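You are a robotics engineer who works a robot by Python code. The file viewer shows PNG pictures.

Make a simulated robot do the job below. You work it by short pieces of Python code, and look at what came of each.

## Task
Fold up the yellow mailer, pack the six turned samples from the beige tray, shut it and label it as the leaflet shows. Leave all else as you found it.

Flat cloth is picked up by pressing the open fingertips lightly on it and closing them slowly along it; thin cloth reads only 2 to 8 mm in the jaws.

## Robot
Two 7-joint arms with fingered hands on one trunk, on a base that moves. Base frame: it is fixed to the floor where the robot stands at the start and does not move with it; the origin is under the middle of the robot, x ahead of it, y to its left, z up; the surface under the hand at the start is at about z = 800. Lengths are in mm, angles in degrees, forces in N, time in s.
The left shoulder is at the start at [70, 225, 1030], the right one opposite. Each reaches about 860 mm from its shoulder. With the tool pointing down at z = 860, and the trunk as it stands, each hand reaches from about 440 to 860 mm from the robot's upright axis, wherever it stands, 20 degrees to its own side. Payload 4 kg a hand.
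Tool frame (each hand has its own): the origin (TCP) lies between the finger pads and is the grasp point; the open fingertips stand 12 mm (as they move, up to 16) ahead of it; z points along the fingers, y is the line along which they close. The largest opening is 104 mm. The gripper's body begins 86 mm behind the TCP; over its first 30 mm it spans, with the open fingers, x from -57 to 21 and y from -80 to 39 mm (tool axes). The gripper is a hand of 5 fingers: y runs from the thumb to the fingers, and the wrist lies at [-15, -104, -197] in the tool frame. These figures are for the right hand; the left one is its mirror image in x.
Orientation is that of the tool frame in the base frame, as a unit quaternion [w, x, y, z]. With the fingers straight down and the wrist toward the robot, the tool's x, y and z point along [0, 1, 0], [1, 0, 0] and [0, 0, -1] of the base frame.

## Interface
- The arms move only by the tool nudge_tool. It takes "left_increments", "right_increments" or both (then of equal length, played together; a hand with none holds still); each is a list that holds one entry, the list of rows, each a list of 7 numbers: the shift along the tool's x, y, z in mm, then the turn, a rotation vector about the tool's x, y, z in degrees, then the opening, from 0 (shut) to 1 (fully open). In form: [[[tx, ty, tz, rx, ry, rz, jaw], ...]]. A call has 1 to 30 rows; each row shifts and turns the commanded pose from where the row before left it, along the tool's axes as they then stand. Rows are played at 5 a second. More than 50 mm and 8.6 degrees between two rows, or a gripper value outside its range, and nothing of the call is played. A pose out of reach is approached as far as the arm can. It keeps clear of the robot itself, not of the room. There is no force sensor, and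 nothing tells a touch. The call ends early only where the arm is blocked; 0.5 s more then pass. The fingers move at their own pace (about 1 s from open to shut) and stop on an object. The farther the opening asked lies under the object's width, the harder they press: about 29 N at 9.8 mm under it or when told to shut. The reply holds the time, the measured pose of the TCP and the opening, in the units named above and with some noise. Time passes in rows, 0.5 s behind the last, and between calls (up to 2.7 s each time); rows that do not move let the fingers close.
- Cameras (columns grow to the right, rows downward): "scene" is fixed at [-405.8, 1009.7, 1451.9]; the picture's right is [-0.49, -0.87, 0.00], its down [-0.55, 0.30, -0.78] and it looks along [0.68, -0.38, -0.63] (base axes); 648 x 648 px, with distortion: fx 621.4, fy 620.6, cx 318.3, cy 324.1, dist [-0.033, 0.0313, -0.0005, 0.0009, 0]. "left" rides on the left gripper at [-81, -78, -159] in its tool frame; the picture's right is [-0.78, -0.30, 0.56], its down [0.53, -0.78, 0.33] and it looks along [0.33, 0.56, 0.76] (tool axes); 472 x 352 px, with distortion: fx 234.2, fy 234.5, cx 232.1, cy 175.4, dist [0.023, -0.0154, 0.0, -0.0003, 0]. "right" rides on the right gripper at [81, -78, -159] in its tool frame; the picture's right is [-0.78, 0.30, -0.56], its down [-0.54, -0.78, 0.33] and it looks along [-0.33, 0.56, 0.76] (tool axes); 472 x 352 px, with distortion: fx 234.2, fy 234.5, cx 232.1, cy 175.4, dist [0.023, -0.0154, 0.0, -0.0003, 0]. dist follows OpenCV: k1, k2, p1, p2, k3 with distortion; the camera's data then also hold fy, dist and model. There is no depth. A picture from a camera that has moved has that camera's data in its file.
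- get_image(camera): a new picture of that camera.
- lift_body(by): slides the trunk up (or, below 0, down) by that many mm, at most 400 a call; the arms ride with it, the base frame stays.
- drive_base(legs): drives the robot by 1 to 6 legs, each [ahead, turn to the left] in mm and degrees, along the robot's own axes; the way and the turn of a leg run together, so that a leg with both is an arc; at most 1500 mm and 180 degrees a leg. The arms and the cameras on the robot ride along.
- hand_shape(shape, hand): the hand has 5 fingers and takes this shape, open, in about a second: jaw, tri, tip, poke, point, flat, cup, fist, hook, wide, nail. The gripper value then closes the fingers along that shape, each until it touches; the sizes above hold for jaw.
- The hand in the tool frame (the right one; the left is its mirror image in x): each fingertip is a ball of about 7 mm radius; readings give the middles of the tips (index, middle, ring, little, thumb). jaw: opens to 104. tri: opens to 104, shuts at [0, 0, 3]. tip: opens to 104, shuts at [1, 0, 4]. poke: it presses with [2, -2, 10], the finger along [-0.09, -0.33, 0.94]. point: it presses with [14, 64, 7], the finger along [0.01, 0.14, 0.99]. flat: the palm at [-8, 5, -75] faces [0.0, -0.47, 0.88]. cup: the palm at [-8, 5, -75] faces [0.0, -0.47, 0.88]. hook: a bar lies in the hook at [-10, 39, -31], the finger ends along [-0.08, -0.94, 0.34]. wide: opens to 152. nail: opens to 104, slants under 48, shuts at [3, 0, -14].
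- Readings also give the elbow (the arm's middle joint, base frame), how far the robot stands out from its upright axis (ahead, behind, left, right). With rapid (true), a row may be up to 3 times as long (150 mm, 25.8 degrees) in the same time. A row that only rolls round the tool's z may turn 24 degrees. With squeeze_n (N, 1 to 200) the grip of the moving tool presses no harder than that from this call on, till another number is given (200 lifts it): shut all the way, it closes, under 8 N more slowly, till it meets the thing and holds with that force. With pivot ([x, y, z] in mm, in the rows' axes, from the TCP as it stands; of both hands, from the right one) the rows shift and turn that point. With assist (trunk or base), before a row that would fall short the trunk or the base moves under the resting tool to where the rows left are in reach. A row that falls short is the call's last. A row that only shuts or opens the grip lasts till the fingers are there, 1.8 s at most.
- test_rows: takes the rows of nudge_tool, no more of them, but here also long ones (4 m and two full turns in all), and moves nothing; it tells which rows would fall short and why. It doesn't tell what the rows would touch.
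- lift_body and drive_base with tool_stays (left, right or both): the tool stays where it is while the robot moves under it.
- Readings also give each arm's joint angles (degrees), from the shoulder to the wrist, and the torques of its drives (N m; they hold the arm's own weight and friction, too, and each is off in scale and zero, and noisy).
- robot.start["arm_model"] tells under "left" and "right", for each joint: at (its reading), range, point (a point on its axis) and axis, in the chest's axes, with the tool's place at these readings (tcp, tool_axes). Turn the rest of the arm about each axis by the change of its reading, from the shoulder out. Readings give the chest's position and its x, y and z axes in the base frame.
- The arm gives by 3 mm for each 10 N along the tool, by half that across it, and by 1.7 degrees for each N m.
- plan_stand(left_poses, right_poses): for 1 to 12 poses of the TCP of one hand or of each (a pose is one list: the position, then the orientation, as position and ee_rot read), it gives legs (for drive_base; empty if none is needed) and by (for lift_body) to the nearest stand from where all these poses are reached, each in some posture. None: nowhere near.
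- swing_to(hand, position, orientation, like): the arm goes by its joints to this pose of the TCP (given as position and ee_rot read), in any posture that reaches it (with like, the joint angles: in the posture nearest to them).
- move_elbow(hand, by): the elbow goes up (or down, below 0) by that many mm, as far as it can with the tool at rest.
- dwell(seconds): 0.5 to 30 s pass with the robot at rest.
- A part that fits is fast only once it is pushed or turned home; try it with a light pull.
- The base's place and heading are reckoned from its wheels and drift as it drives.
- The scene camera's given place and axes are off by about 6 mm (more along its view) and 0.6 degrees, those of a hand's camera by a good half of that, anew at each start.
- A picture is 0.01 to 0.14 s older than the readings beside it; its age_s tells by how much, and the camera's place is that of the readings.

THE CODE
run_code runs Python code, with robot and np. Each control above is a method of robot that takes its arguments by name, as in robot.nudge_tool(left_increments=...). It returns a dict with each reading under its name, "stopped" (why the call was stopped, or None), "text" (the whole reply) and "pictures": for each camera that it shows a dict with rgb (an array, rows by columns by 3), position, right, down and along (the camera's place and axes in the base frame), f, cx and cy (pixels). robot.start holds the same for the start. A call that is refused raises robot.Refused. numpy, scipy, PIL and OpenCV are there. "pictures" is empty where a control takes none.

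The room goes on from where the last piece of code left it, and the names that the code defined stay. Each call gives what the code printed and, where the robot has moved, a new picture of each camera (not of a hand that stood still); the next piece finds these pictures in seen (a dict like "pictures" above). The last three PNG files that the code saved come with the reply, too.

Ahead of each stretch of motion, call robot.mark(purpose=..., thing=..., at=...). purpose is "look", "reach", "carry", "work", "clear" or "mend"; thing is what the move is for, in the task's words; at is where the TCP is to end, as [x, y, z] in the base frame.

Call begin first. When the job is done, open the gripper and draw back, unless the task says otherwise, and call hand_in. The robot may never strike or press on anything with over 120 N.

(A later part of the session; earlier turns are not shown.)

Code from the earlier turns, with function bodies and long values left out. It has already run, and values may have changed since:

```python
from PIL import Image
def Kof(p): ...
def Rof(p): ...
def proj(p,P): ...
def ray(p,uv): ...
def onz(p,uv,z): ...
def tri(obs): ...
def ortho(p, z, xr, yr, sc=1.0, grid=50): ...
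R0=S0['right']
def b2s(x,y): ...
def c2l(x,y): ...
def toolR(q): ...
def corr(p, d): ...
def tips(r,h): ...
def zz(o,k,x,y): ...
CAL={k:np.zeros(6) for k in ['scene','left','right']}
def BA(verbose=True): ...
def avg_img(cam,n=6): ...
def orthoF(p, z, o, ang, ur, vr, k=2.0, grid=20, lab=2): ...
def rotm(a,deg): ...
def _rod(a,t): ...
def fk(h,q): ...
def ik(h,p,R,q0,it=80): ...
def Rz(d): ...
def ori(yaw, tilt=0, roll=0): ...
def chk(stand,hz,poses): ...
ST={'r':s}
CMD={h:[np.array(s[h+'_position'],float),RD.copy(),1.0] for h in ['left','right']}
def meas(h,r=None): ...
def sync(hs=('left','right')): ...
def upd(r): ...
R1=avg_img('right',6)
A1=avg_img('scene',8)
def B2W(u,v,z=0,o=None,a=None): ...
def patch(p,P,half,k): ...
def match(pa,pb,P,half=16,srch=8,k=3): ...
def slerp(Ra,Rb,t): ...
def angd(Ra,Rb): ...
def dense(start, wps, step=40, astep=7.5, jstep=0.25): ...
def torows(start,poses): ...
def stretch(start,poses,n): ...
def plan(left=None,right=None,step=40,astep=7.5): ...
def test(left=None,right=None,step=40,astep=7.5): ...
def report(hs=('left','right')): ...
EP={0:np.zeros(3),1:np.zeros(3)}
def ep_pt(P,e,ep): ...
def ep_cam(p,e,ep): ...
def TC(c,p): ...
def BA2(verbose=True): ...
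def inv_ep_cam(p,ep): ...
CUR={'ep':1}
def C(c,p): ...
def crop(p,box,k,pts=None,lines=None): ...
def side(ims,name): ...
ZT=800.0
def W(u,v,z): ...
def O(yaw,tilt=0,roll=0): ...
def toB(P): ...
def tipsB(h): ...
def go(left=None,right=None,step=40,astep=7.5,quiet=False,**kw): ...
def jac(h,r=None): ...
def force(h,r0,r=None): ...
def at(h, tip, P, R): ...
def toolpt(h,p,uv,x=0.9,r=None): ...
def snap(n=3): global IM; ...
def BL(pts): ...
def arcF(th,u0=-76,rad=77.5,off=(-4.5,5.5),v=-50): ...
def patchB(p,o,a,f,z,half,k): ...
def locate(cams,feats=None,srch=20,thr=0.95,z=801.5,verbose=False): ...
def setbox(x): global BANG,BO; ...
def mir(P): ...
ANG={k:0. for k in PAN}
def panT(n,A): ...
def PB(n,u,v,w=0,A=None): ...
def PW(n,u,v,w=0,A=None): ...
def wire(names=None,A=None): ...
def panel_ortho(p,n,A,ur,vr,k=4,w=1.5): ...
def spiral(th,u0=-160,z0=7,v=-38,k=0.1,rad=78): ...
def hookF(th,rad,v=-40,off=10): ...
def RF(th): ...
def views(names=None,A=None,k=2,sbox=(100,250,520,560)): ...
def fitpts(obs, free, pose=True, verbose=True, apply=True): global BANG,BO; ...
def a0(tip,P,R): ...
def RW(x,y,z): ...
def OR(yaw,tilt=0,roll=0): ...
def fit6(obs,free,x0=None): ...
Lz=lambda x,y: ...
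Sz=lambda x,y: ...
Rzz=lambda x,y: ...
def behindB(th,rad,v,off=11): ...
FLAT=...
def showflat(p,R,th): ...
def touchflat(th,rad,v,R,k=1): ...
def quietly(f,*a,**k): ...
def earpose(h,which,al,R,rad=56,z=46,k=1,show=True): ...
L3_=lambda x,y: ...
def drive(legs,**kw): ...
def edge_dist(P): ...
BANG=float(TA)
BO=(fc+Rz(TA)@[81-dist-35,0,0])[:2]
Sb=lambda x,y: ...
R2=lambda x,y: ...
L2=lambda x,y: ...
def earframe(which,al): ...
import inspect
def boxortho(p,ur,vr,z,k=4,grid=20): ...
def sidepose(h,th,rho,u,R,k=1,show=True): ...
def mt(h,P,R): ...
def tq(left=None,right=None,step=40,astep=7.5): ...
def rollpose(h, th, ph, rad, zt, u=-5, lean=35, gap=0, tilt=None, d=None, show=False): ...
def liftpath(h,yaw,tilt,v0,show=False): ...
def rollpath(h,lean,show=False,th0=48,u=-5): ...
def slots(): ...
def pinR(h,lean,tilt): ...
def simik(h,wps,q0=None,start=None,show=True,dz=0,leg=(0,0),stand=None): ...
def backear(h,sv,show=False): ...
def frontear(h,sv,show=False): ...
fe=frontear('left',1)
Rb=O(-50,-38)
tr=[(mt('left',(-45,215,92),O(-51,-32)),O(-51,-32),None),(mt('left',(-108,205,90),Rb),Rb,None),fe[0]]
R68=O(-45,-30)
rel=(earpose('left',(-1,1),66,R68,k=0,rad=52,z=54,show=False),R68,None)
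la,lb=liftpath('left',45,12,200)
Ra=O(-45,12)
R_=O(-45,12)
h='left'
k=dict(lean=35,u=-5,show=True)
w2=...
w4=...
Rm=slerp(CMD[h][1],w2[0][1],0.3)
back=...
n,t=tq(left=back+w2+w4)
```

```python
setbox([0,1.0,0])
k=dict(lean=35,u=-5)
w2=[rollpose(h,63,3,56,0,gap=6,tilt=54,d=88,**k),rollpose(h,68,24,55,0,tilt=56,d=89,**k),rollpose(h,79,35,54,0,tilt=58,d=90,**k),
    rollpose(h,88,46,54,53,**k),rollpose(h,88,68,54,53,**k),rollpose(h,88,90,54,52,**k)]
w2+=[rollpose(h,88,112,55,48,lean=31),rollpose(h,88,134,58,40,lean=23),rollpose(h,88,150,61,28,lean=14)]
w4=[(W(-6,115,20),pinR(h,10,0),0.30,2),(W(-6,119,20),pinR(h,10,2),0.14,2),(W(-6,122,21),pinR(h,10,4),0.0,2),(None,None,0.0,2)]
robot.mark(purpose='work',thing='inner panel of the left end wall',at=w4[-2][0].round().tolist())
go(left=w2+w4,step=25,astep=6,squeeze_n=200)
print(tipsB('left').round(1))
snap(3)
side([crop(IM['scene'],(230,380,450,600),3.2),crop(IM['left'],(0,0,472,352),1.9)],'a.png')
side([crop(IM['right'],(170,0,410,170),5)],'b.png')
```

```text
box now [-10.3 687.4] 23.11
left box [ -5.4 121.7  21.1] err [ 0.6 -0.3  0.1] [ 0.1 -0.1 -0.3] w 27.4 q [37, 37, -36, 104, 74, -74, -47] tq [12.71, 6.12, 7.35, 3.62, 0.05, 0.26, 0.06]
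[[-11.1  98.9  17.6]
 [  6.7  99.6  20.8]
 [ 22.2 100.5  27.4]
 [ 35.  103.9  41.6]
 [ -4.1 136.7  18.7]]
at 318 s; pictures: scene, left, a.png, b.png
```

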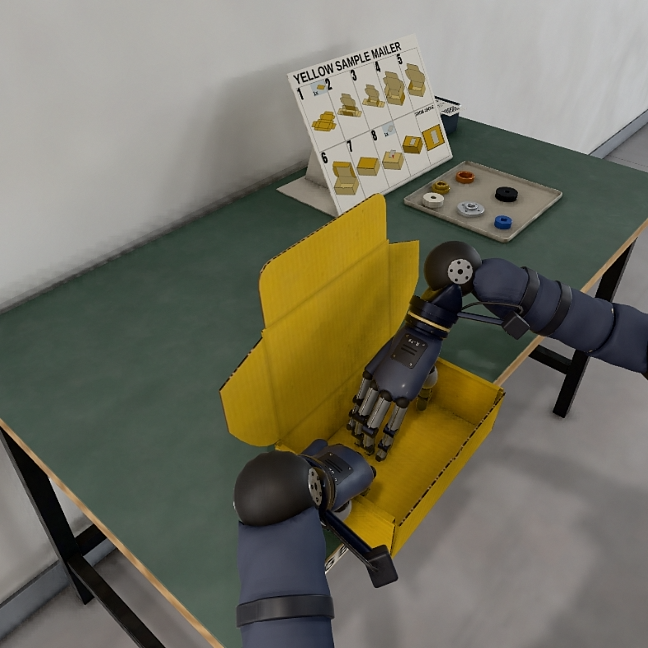

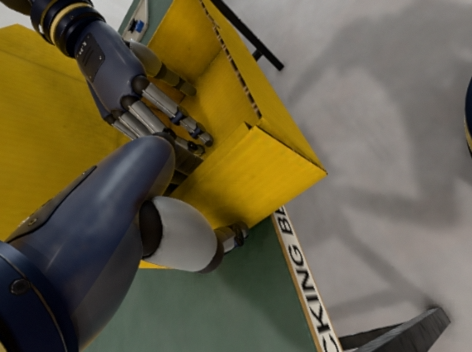

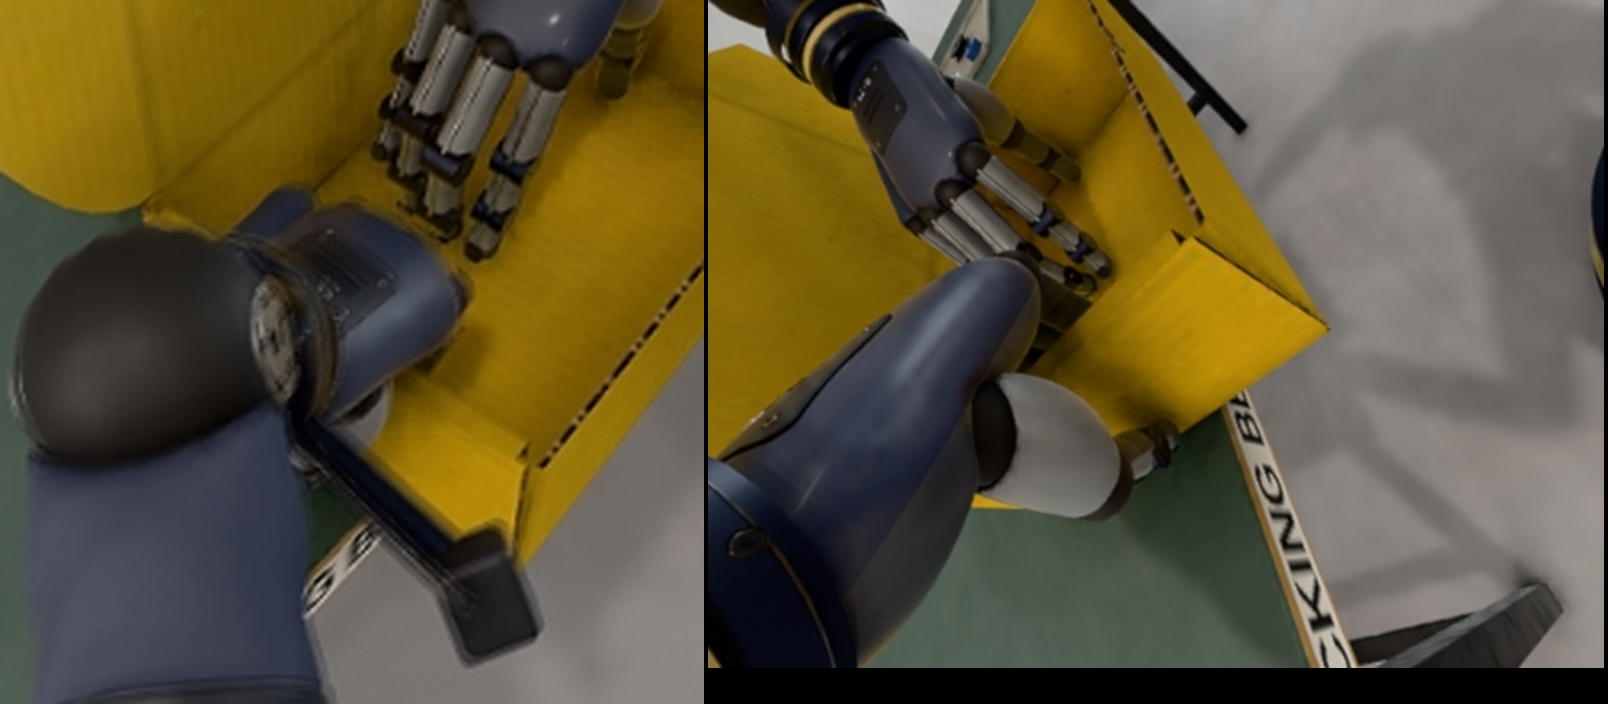

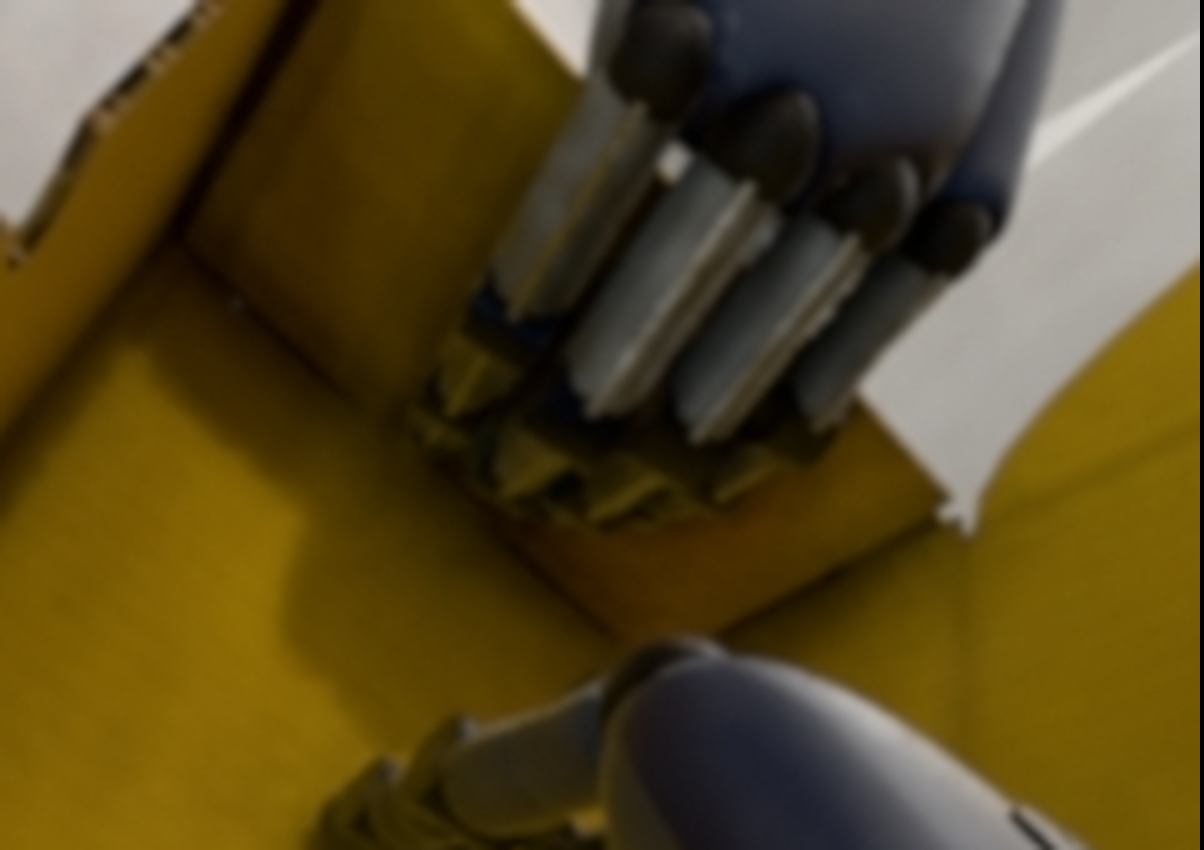

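```python
g=robot.get_image(camera='right'); print(g['text']); print([k for k in g.keys()])
snap(4)
side([crop(IM['scene'],(230,380,450,600),3.2),crop(IM['left'],(100,60,360,280),3.2)],'a.png')
side([boxortho(IM['right'],(-100,100),(60,160),3,k=4,grid=10),crop(IM['right'],(170,0,410,170),4.7)],'b.png')
```

```text
taken
['stopped', 'text', 'taken', 'pictures']
at 326 s; pictures: a.png, b.png
```

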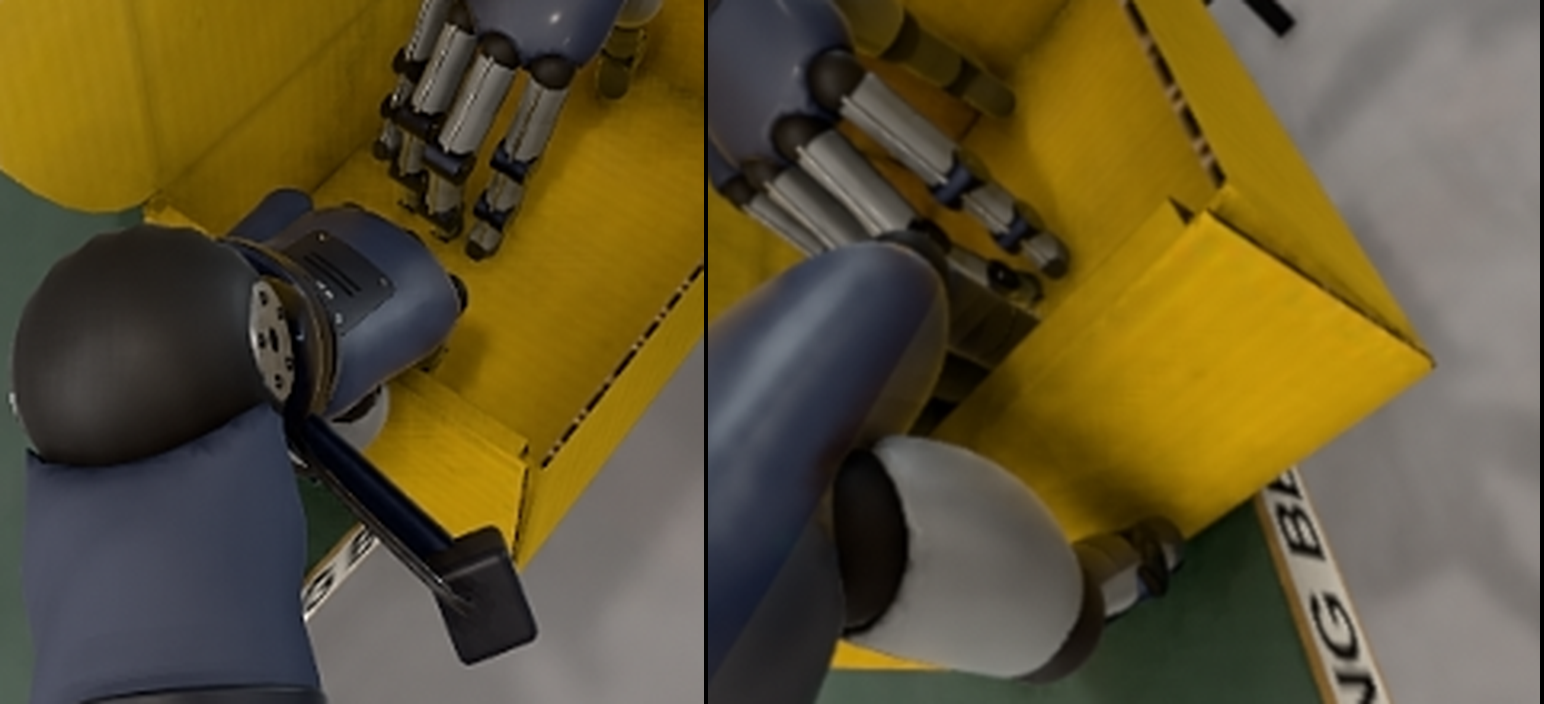

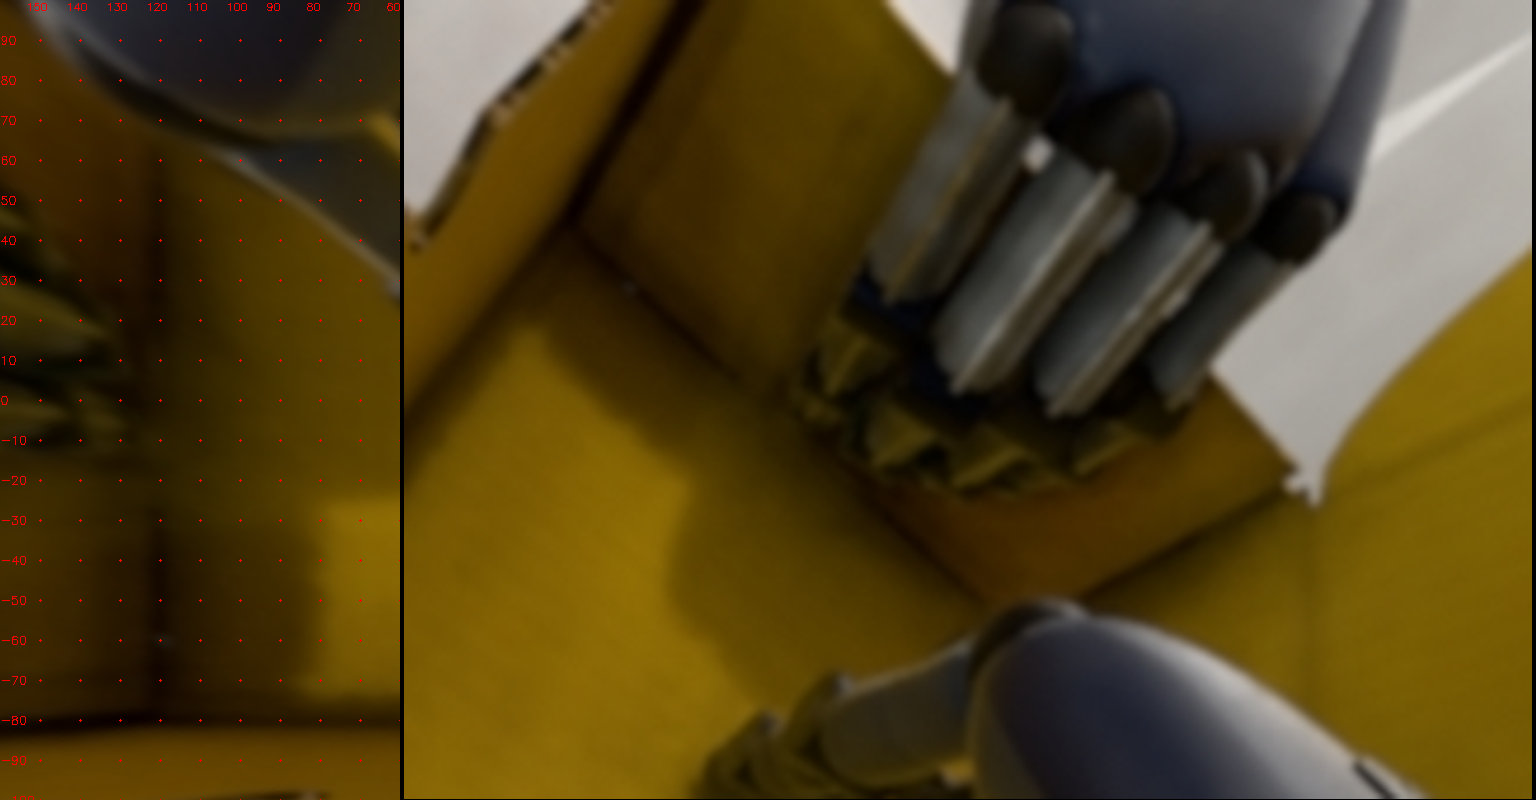

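```python
S=C('scene',avg_img('scene',8))
Image.fromarray(crop(S,(390,90,590,260),6)).save('a.png')
e=onz(C('scene',A1),[(393,492),(519,355)],800); dE=e[0]-e[1]; dE/=np.linalg.norm(dE); nE=np.array([dE[1],-dE[0],0])
E0=e[0]-dE*(e[0][1]/dE[1])
def toE(P): P=np.asarray(P,float)-E0; return np.stack([P@nE,P@dE,P[...,2]],-1)
def EW(a,b,z=0): return E0+a*nE+b*dE+[0,0,z]
print(E0,nE)
print('tray',toE(onz(S,[(404,200),(466,161),(562,192),(506,240)],810)).round())
print('parts',toE(onz(S,[(506,192),(503,219),(470,207),(464,174),(441,184),(433,197)],820)).round())
print('box',toE(W(0,0,0)).round(),'robot',toE(ST['r']['chest position']).round())
```

```text
[199.50186517   0.         800.        ] [0.93970083 0.34199759 0.        ]
tray [[ 417.  136.   10.]
 [ 418. -129.   10.]
 [ 176. -135.   10.]
 [ 173.  135.   10.]]
parts [[262. -30.  20.]
 [210.  81.  20.]
 [286.  83.  20.]
 [376. -45.  20.]
 [388.  34.  20.]
 [368.  98.  20.]]
box [ 38. 718.   0.] robot [-492.  739.  323.]
at 332 s; pictures: a.png
```

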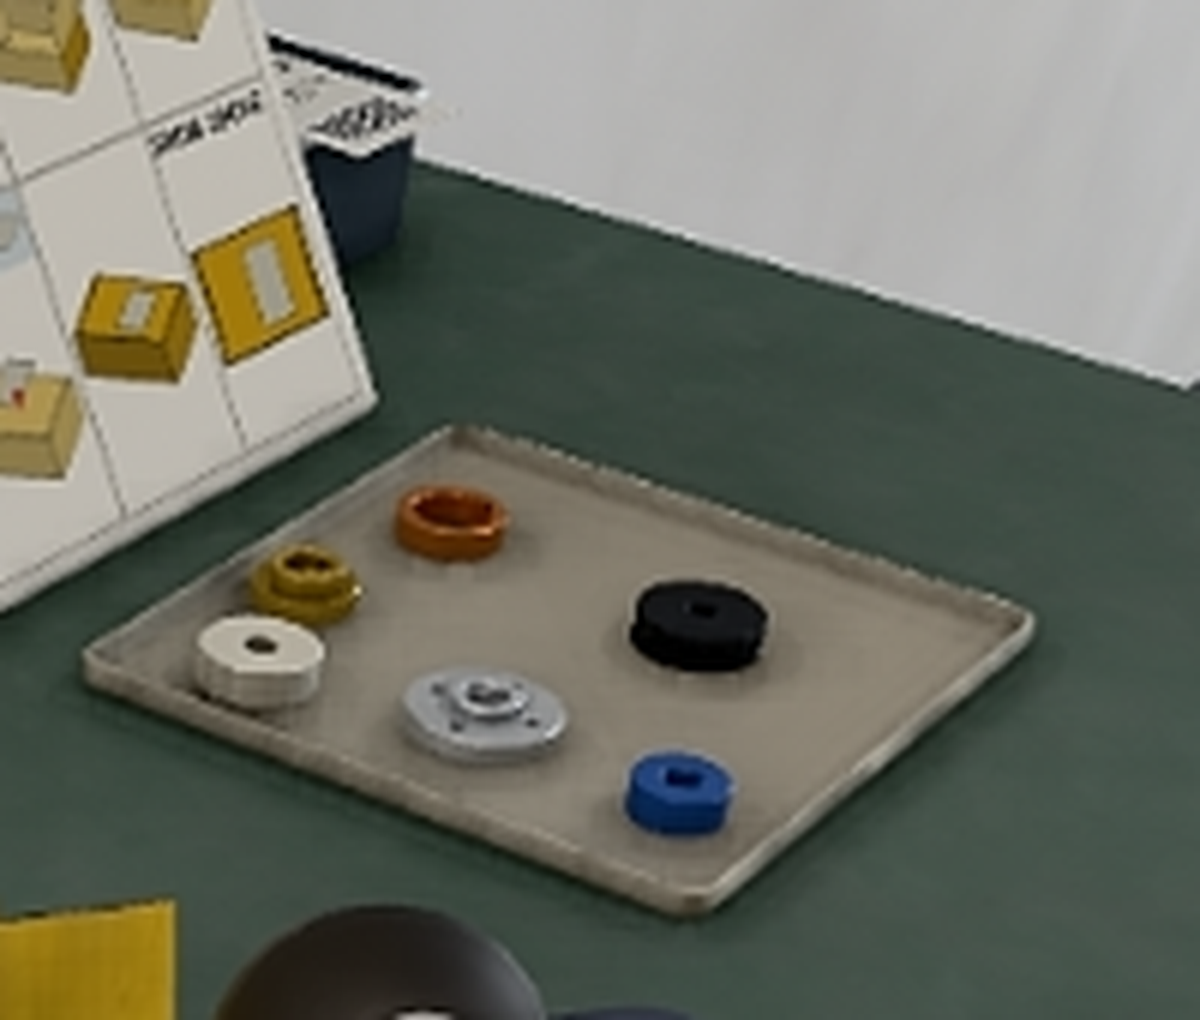

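```python
f6=lambda x,y:(390+(x+.5)/6-.5,90+(y+.5)/6-.5)
base=onz(S,[f6(398,245),f6(345,265)],800); print('holder foot',toE(base).round())
for z in (50,60,70,80):
    print(z,toE(onz(S,[f6(412,135),f6(356,156),f6(427,93),f6(305,135),f6(270,35)],800+z)).round().tolist())
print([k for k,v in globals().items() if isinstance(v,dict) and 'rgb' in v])
side([crop(S,(425,85,475,145),14)],'a.png')
```

```text
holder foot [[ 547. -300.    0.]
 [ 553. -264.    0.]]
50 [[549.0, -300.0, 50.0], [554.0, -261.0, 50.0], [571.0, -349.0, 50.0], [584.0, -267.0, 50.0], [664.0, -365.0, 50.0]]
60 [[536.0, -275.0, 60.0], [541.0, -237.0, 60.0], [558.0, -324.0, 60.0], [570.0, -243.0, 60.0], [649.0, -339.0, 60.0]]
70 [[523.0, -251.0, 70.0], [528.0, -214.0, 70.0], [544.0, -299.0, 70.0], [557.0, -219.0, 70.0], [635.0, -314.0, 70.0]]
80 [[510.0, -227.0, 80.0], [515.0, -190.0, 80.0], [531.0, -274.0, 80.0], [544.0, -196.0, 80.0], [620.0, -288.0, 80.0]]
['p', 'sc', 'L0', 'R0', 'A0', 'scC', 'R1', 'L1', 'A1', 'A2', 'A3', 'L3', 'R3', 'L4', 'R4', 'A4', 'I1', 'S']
at 332 s; pictures: a.png
```

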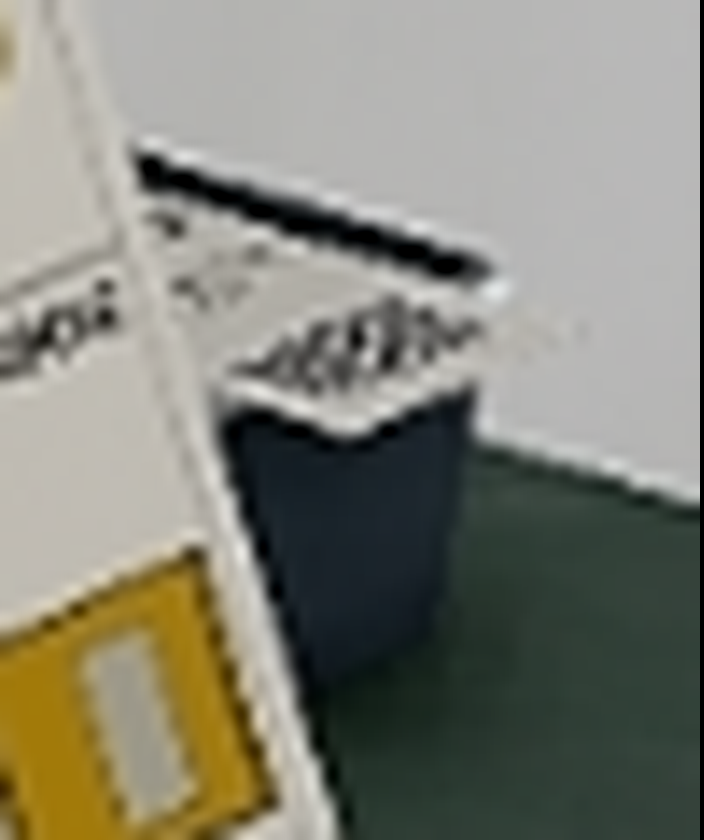

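```python
ims=[]
for k in ['R0','R1','R3','R4','L0','L1','A2','A3','A4']:
    p=globals()[k]; print(k,p['rgb'].shape,np.round(p['position']))
side([globals()[k]['rgb'] for k in ['R0','R1','R3']],'a.png')
side([globals()[k]['rgb'] for k in ['R4','L0','L1']],'b.png')
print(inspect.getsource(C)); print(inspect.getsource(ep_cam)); print(EP); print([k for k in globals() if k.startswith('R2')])
```

```text
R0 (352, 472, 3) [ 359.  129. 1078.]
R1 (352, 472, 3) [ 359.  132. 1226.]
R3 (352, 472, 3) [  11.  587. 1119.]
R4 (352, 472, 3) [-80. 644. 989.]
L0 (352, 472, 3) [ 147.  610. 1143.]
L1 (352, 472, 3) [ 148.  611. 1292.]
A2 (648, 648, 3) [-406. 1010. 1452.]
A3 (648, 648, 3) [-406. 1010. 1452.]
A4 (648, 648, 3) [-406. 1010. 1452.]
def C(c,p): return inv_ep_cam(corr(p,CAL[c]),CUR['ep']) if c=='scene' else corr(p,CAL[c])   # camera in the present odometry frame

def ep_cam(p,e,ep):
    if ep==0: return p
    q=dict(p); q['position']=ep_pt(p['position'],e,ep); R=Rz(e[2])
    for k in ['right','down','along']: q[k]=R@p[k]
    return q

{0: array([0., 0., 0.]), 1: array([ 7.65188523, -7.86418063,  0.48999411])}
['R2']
at 332 s; pictures: a.png, b.png
```

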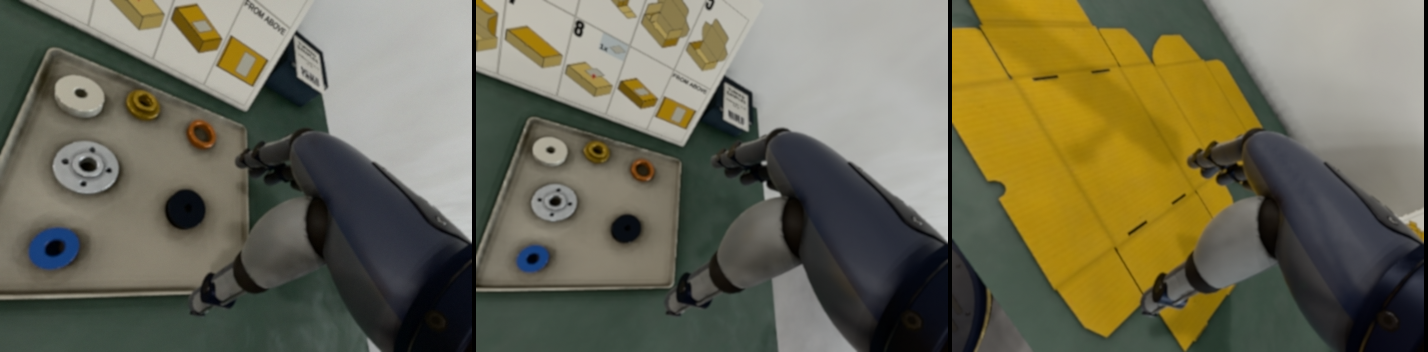

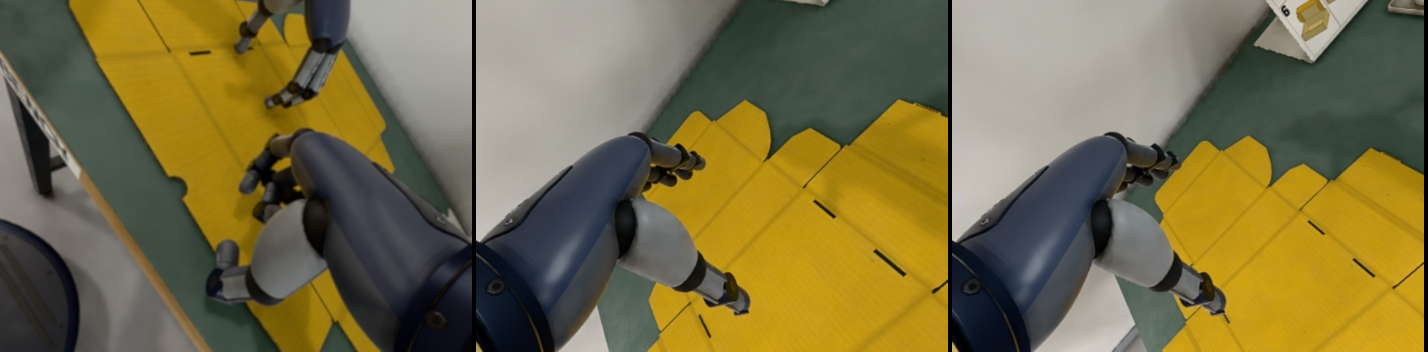

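```python
side([crop(R0,(250,20,340,115),9),crop(R1,(215,60,295,145),10)],'a.png')
print(CUR, CAL)
```

```text
{'ep': 1} {'scene': array([ -5.50183288,   3.29569595, -10.84692667,  -0.8349494 ,
         0.08722978,  -0.8902846 ]), 'left': array([-2.82107329e-01, -1.08543571e+00,  3.18539140e+00, -1.68712099e-03,
       -6.50880729e-02, -1.34401365e-01]), 'right': array([-0.98515788, -1.88341468,  5.8007941 , -0.47362897,  0.15121829,
       -0.22353644])}
at 332 s; pictures: a.png
```

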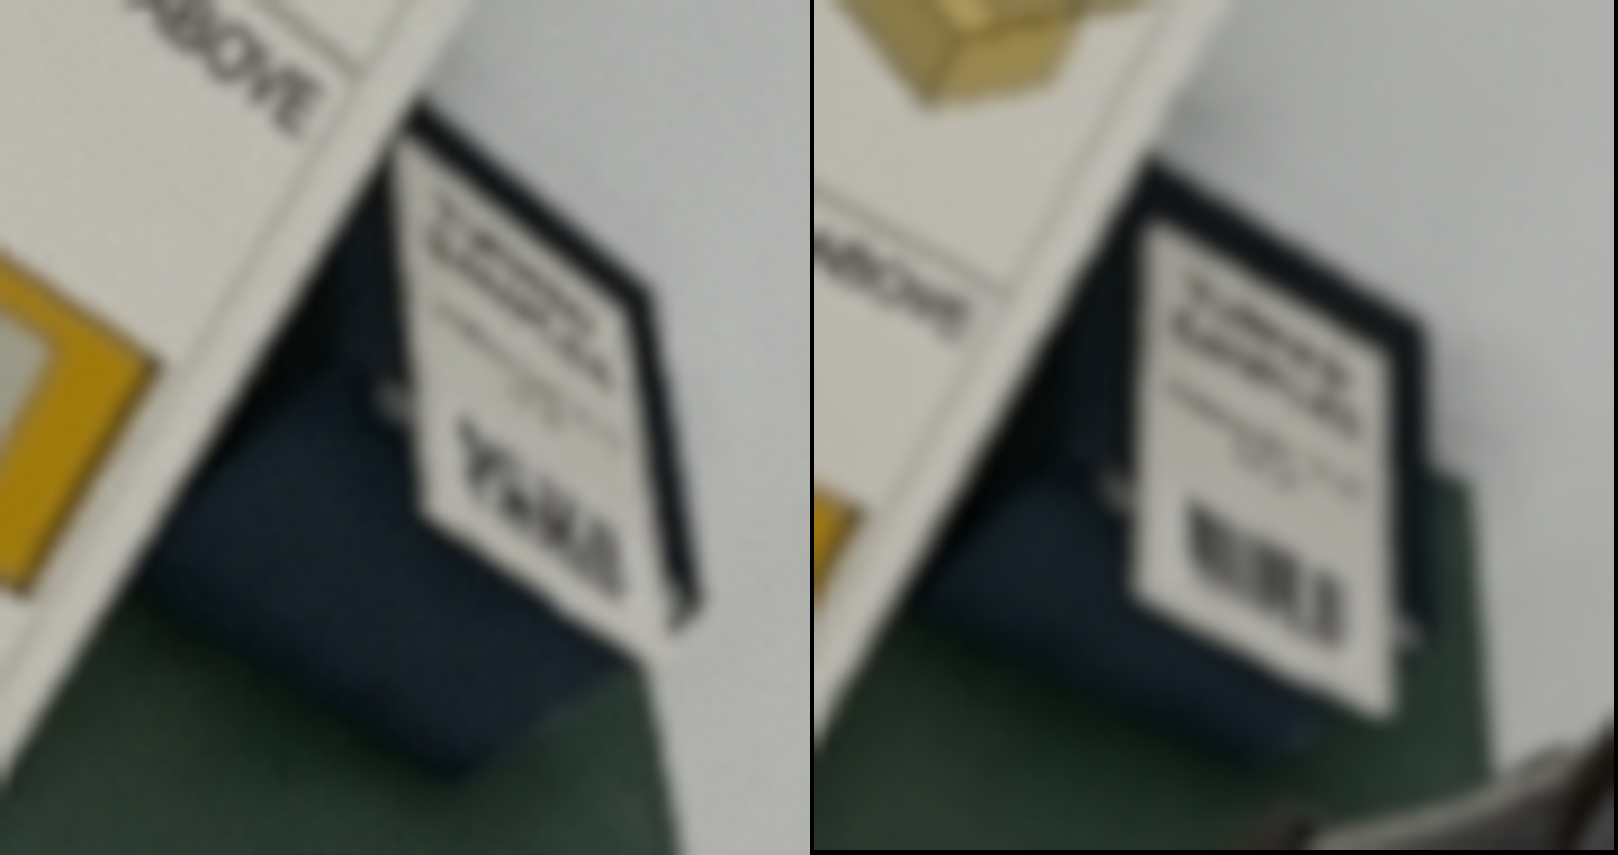

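```python
def zp(o,k,x,y,dx=0): return np.array([o[0]+(x-dx+.5)/k-.5,o[1]+(y+.5)/k-.5])
c0=inv_ep_cam(corr(R0,CAL['right']),1); c1=inv_ep_cam(corr(R1,CAL['right']),1)
LB={}
for n,a,b,s in [('nl',(422,513),(1133,595),(350,440)),('nr',(668,675),(1393,725),None),('fl',(398,133),(1143,215),None),('fr',(625,312),(1388,350),None)]:
    o=[(c0,zp((250,20),9,*a)),(c1,zp((215,60),10,*b,814))]+([(S,zp((425,85),14,*s))] if s else [])
    X,res=tri(o); LB[n]=X; print(n,toE(X).round(1),res)
z=LB['nl'][2]
for c,o,k,dx,pts in [(c0,(250,20),9,0,[(422,513),(668,675),(398,133),(625,312)]),(c1,(215,60),10,814,[(1133,595),(1393,725),(1143,215),(1388,350)])]:
    print(toE(onz(c,[zp(o,k,*q,dx) for q in pts],z)).round(1).tolist())
```

```text
nl [ 516.7 -197.2   75.7] [array([-0.1, -0.5]), array([ 0.2, -0. ]), array([0.2, 0.3])]
nr [ 512.3 -274.2   76.3] [array([0.4, 0.6]), array([-0.4, -0.5])]
fl [ 628.7 -202.    77.3] [array([-0.6, -0.8]), array([0.5, 0.6])]
fr [ 632.2 -284.8   74.9] [array([-0.2, -0.3]), array([0.2, 0.3])]
[[515.5, -197.2, 75.7], [514.3, -274.0, 75.7], [631.3, -206.0, 75.7], [629.9, -284.0, 75.7]]
[[516.4, -196.5, 75.7], [511.8, -275.8, 75.7], [631.9, -201.7, 75.7], [631.7, -283.3, 75.7]]
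at 332 s; pictures: none, as the robot has not moved
```

```python
ANG.update(outL=90,spL=90,inL=90)
def boxat(o,ang):
    return (lambda u,v,z: np.r_[o[:2],ZT]+Rz(ang)@[u,v,z])
tgt=EW(165,450); tang=32.0
Rp=pinR('left',10,0)
def slidepose(f):
    o=np.r_[BO,0]*(1-f)+tgt*f; ang=BANG+(tang-BANG)*f
    return (boxat(o,ang)(-6,124.5,19),Rz(ang-BANG)@Rp,None)
wl=[(W(-6,124.5,16),Rp,None,2),(None,None,None,2),(W(-6,124.5,19),None,None,1),(None,None,None,2),slidepose(0.05)+(2,),slidepose(0.95)+(10,),slidepose(1)+(2,)]
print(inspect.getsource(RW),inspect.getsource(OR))
Rt=OR(35); pt=RW(400,-230,170) if True else None
print(toB(pt))
simik('left',[slidepose(0.5),slidepose(1)])
print(tq(left=wl))
```

```text
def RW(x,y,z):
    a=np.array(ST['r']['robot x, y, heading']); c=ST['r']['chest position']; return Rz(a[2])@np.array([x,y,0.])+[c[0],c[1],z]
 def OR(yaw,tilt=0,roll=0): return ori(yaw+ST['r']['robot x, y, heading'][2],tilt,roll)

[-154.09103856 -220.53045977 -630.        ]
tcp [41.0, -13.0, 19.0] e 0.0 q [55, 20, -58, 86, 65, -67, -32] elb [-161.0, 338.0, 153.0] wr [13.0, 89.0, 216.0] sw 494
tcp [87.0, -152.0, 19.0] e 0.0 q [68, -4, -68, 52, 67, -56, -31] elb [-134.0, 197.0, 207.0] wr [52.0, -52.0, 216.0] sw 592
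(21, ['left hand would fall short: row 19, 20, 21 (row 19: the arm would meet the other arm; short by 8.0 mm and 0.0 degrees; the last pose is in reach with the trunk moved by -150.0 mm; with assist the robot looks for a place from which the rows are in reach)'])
at 335 s; pictures: scene
```

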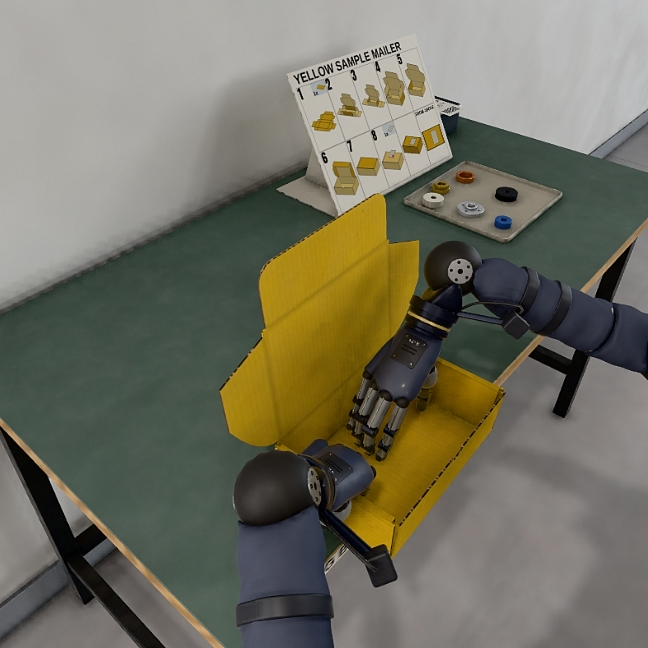

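```python
Rt=OR(8); pt=RW(430,-360,950)
wl=[(W(-6,124.5,16),Rp,None,2),(None,None,None,2),(W(-6,124.5,19),None,None,1),(None,None,None,3),slidepose(0.04)+(2,),slidepose(0.96)+(11,),slidepose(1)+(2,)]
wr=[(None,None,None,2),(W(12,-42,25),None,None,1),(W(8,-46,118),None,0.8,3),(W(-45,-130,140),slerp(CMD['right'][1],Rt,0.28),0.7,3),(pt,Rt,0.6,9),(None,None,None,5)]
n,t=tq(left=wl,right=wr,astep=8.3); print(n,t,[len(dense(CMD[h_],w_,40,8.3)) for h_,w_ in (('left',wl),('right',wr))])
if 'every row' in t[0]:
    robot.mark(purpose='carry',thing='yellow mailer',at=wl[-1][0].round().tolist())
    go(left=wl,right=wr,astep=8.3)
    BO=tgt[:2].copy(); BANG=tang
    print(tipsB('left').round(1)); report()
    snap(3)
    side([crop(IM['scene'],(230,120,600,500),2.2,lines=wire()),crop(IM['left'],(0,0,472,352),1.9,lines=wire())],'a.png')
```

```text
23 ['every row is in reach'] [23, 23]
left box [  88.4 -150.9   18.9] err [ 1.3  1.2 -0.1] [ 0.2 -0.1  0.1] w 9.3 q [64, -6, -58, 52, 58, -62, -33] tq [16.78, -1.61, 4.9, 4.63, 0.02, 0.91, 0.04]
right box [-137.9 -352.4  151.2] err [-0.   0.6  1.2] [0.1 0.1 0.2] w 64.5 q [8, 58, 18, 130, 63, -95, 19] tq [6.83, 11.61, 7.06, 1.87, -0.02, 0.58, -0.16]
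[[ -9.6 113.9  14.7]
 [  7.4 116.1  21.3]
 [ 21.1 117.1  24.1]
 [ 35.2 115.5  38. ]
 [ -4.2 133.8  16.7]]
left box [ -4.5 125.5  18.9] err [ 1.5  1.  -0.1] [ 0.2 -0.1  0.1] w 9.3 q [64, -6, -58, 52, 58, -62, -33] tq [16.78, -1.61, 4.9, 4.63, 0.02, 0.91, 0.04]
right box [-259.3  -38.6  151.2] err [0.1 0.6 1.2] [0.1 0.  0.2] w 64.5 q [8, 58, 18, 130, 63, -95, 19] tq [6.83, 11.61, 7.06, 1.87, -0.02, 0.58, -0.16]
at 343 s; pictures: scene, right, left, a.png
```

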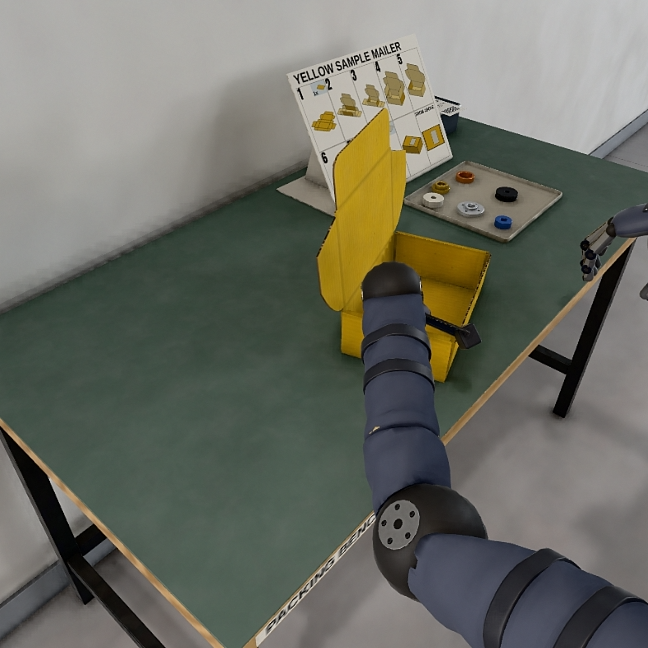

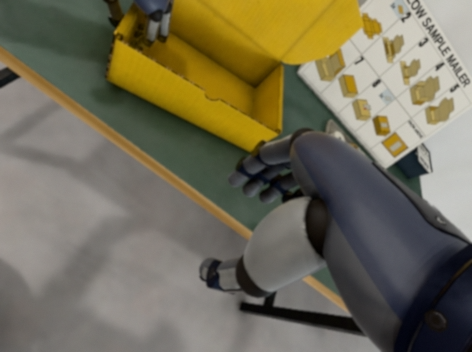

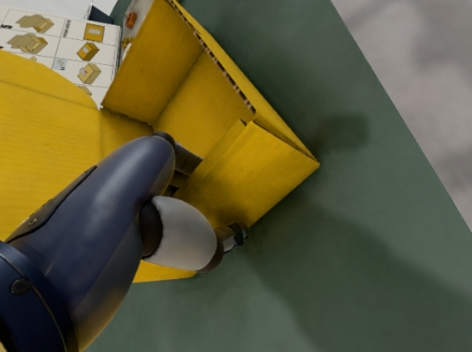

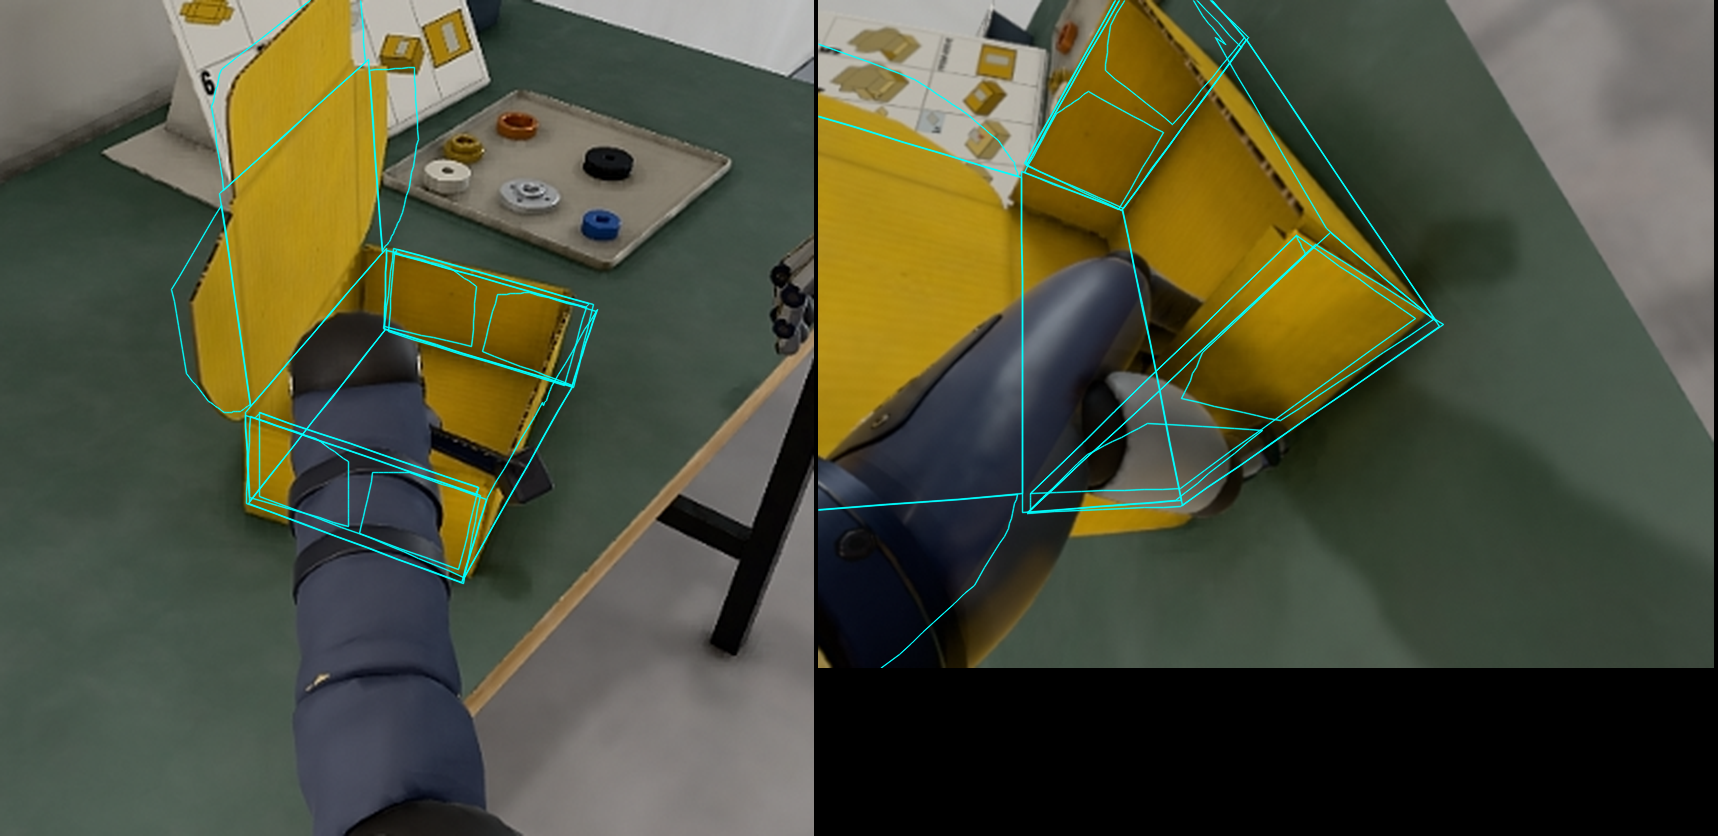

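```python
p0=CMD['left'][0]
Rt=OR(-25); pt=RW(390,215,960)
wl=[(p0+[0,0,2],None,0.3,2),(p0+[0,0,40],None,0.45,1),(p0+[0,0,105]+Rz(BANG)@[-10,0,0],None,0.5,2),(W(-110,190,150),slerp(CMD['left'][1],Rt,0.3),0.6,3),(pt,Rt,0.7,7)]
n,t=tq(left=wl); print(n,t)
if 'every row' in t[0]:
    robot.mark(purpose='clear',thing='yellow mailer',at=pt.round().tolist())
    go(left=wl)
    snap(5)
    side([crop(IM['scene'],(300,90,520,400),4)],'a.png')
    side([crop(IM['right'],(80,0,340,180),4),crop(IM['left'],(0,0,472,352),1.9)],'b.png')
print(ST['r']['stands out'])
```

```text
17 ['every row is in reach']
left box [-150.2  529.3  161.3] err [-1.2  1.4  1.3] [-0.1 -0.  -0.1] w 73.4 q [65, 77, -54, 144, 72, -73, 42] tq [7.79, 4.56, 6.92, -0.46, -0.33, 0.71, 0.0]
[498.0, 270.0, 612.0, 585.0]
at 348 s; pictures: scene, left, a.png, b.png
```

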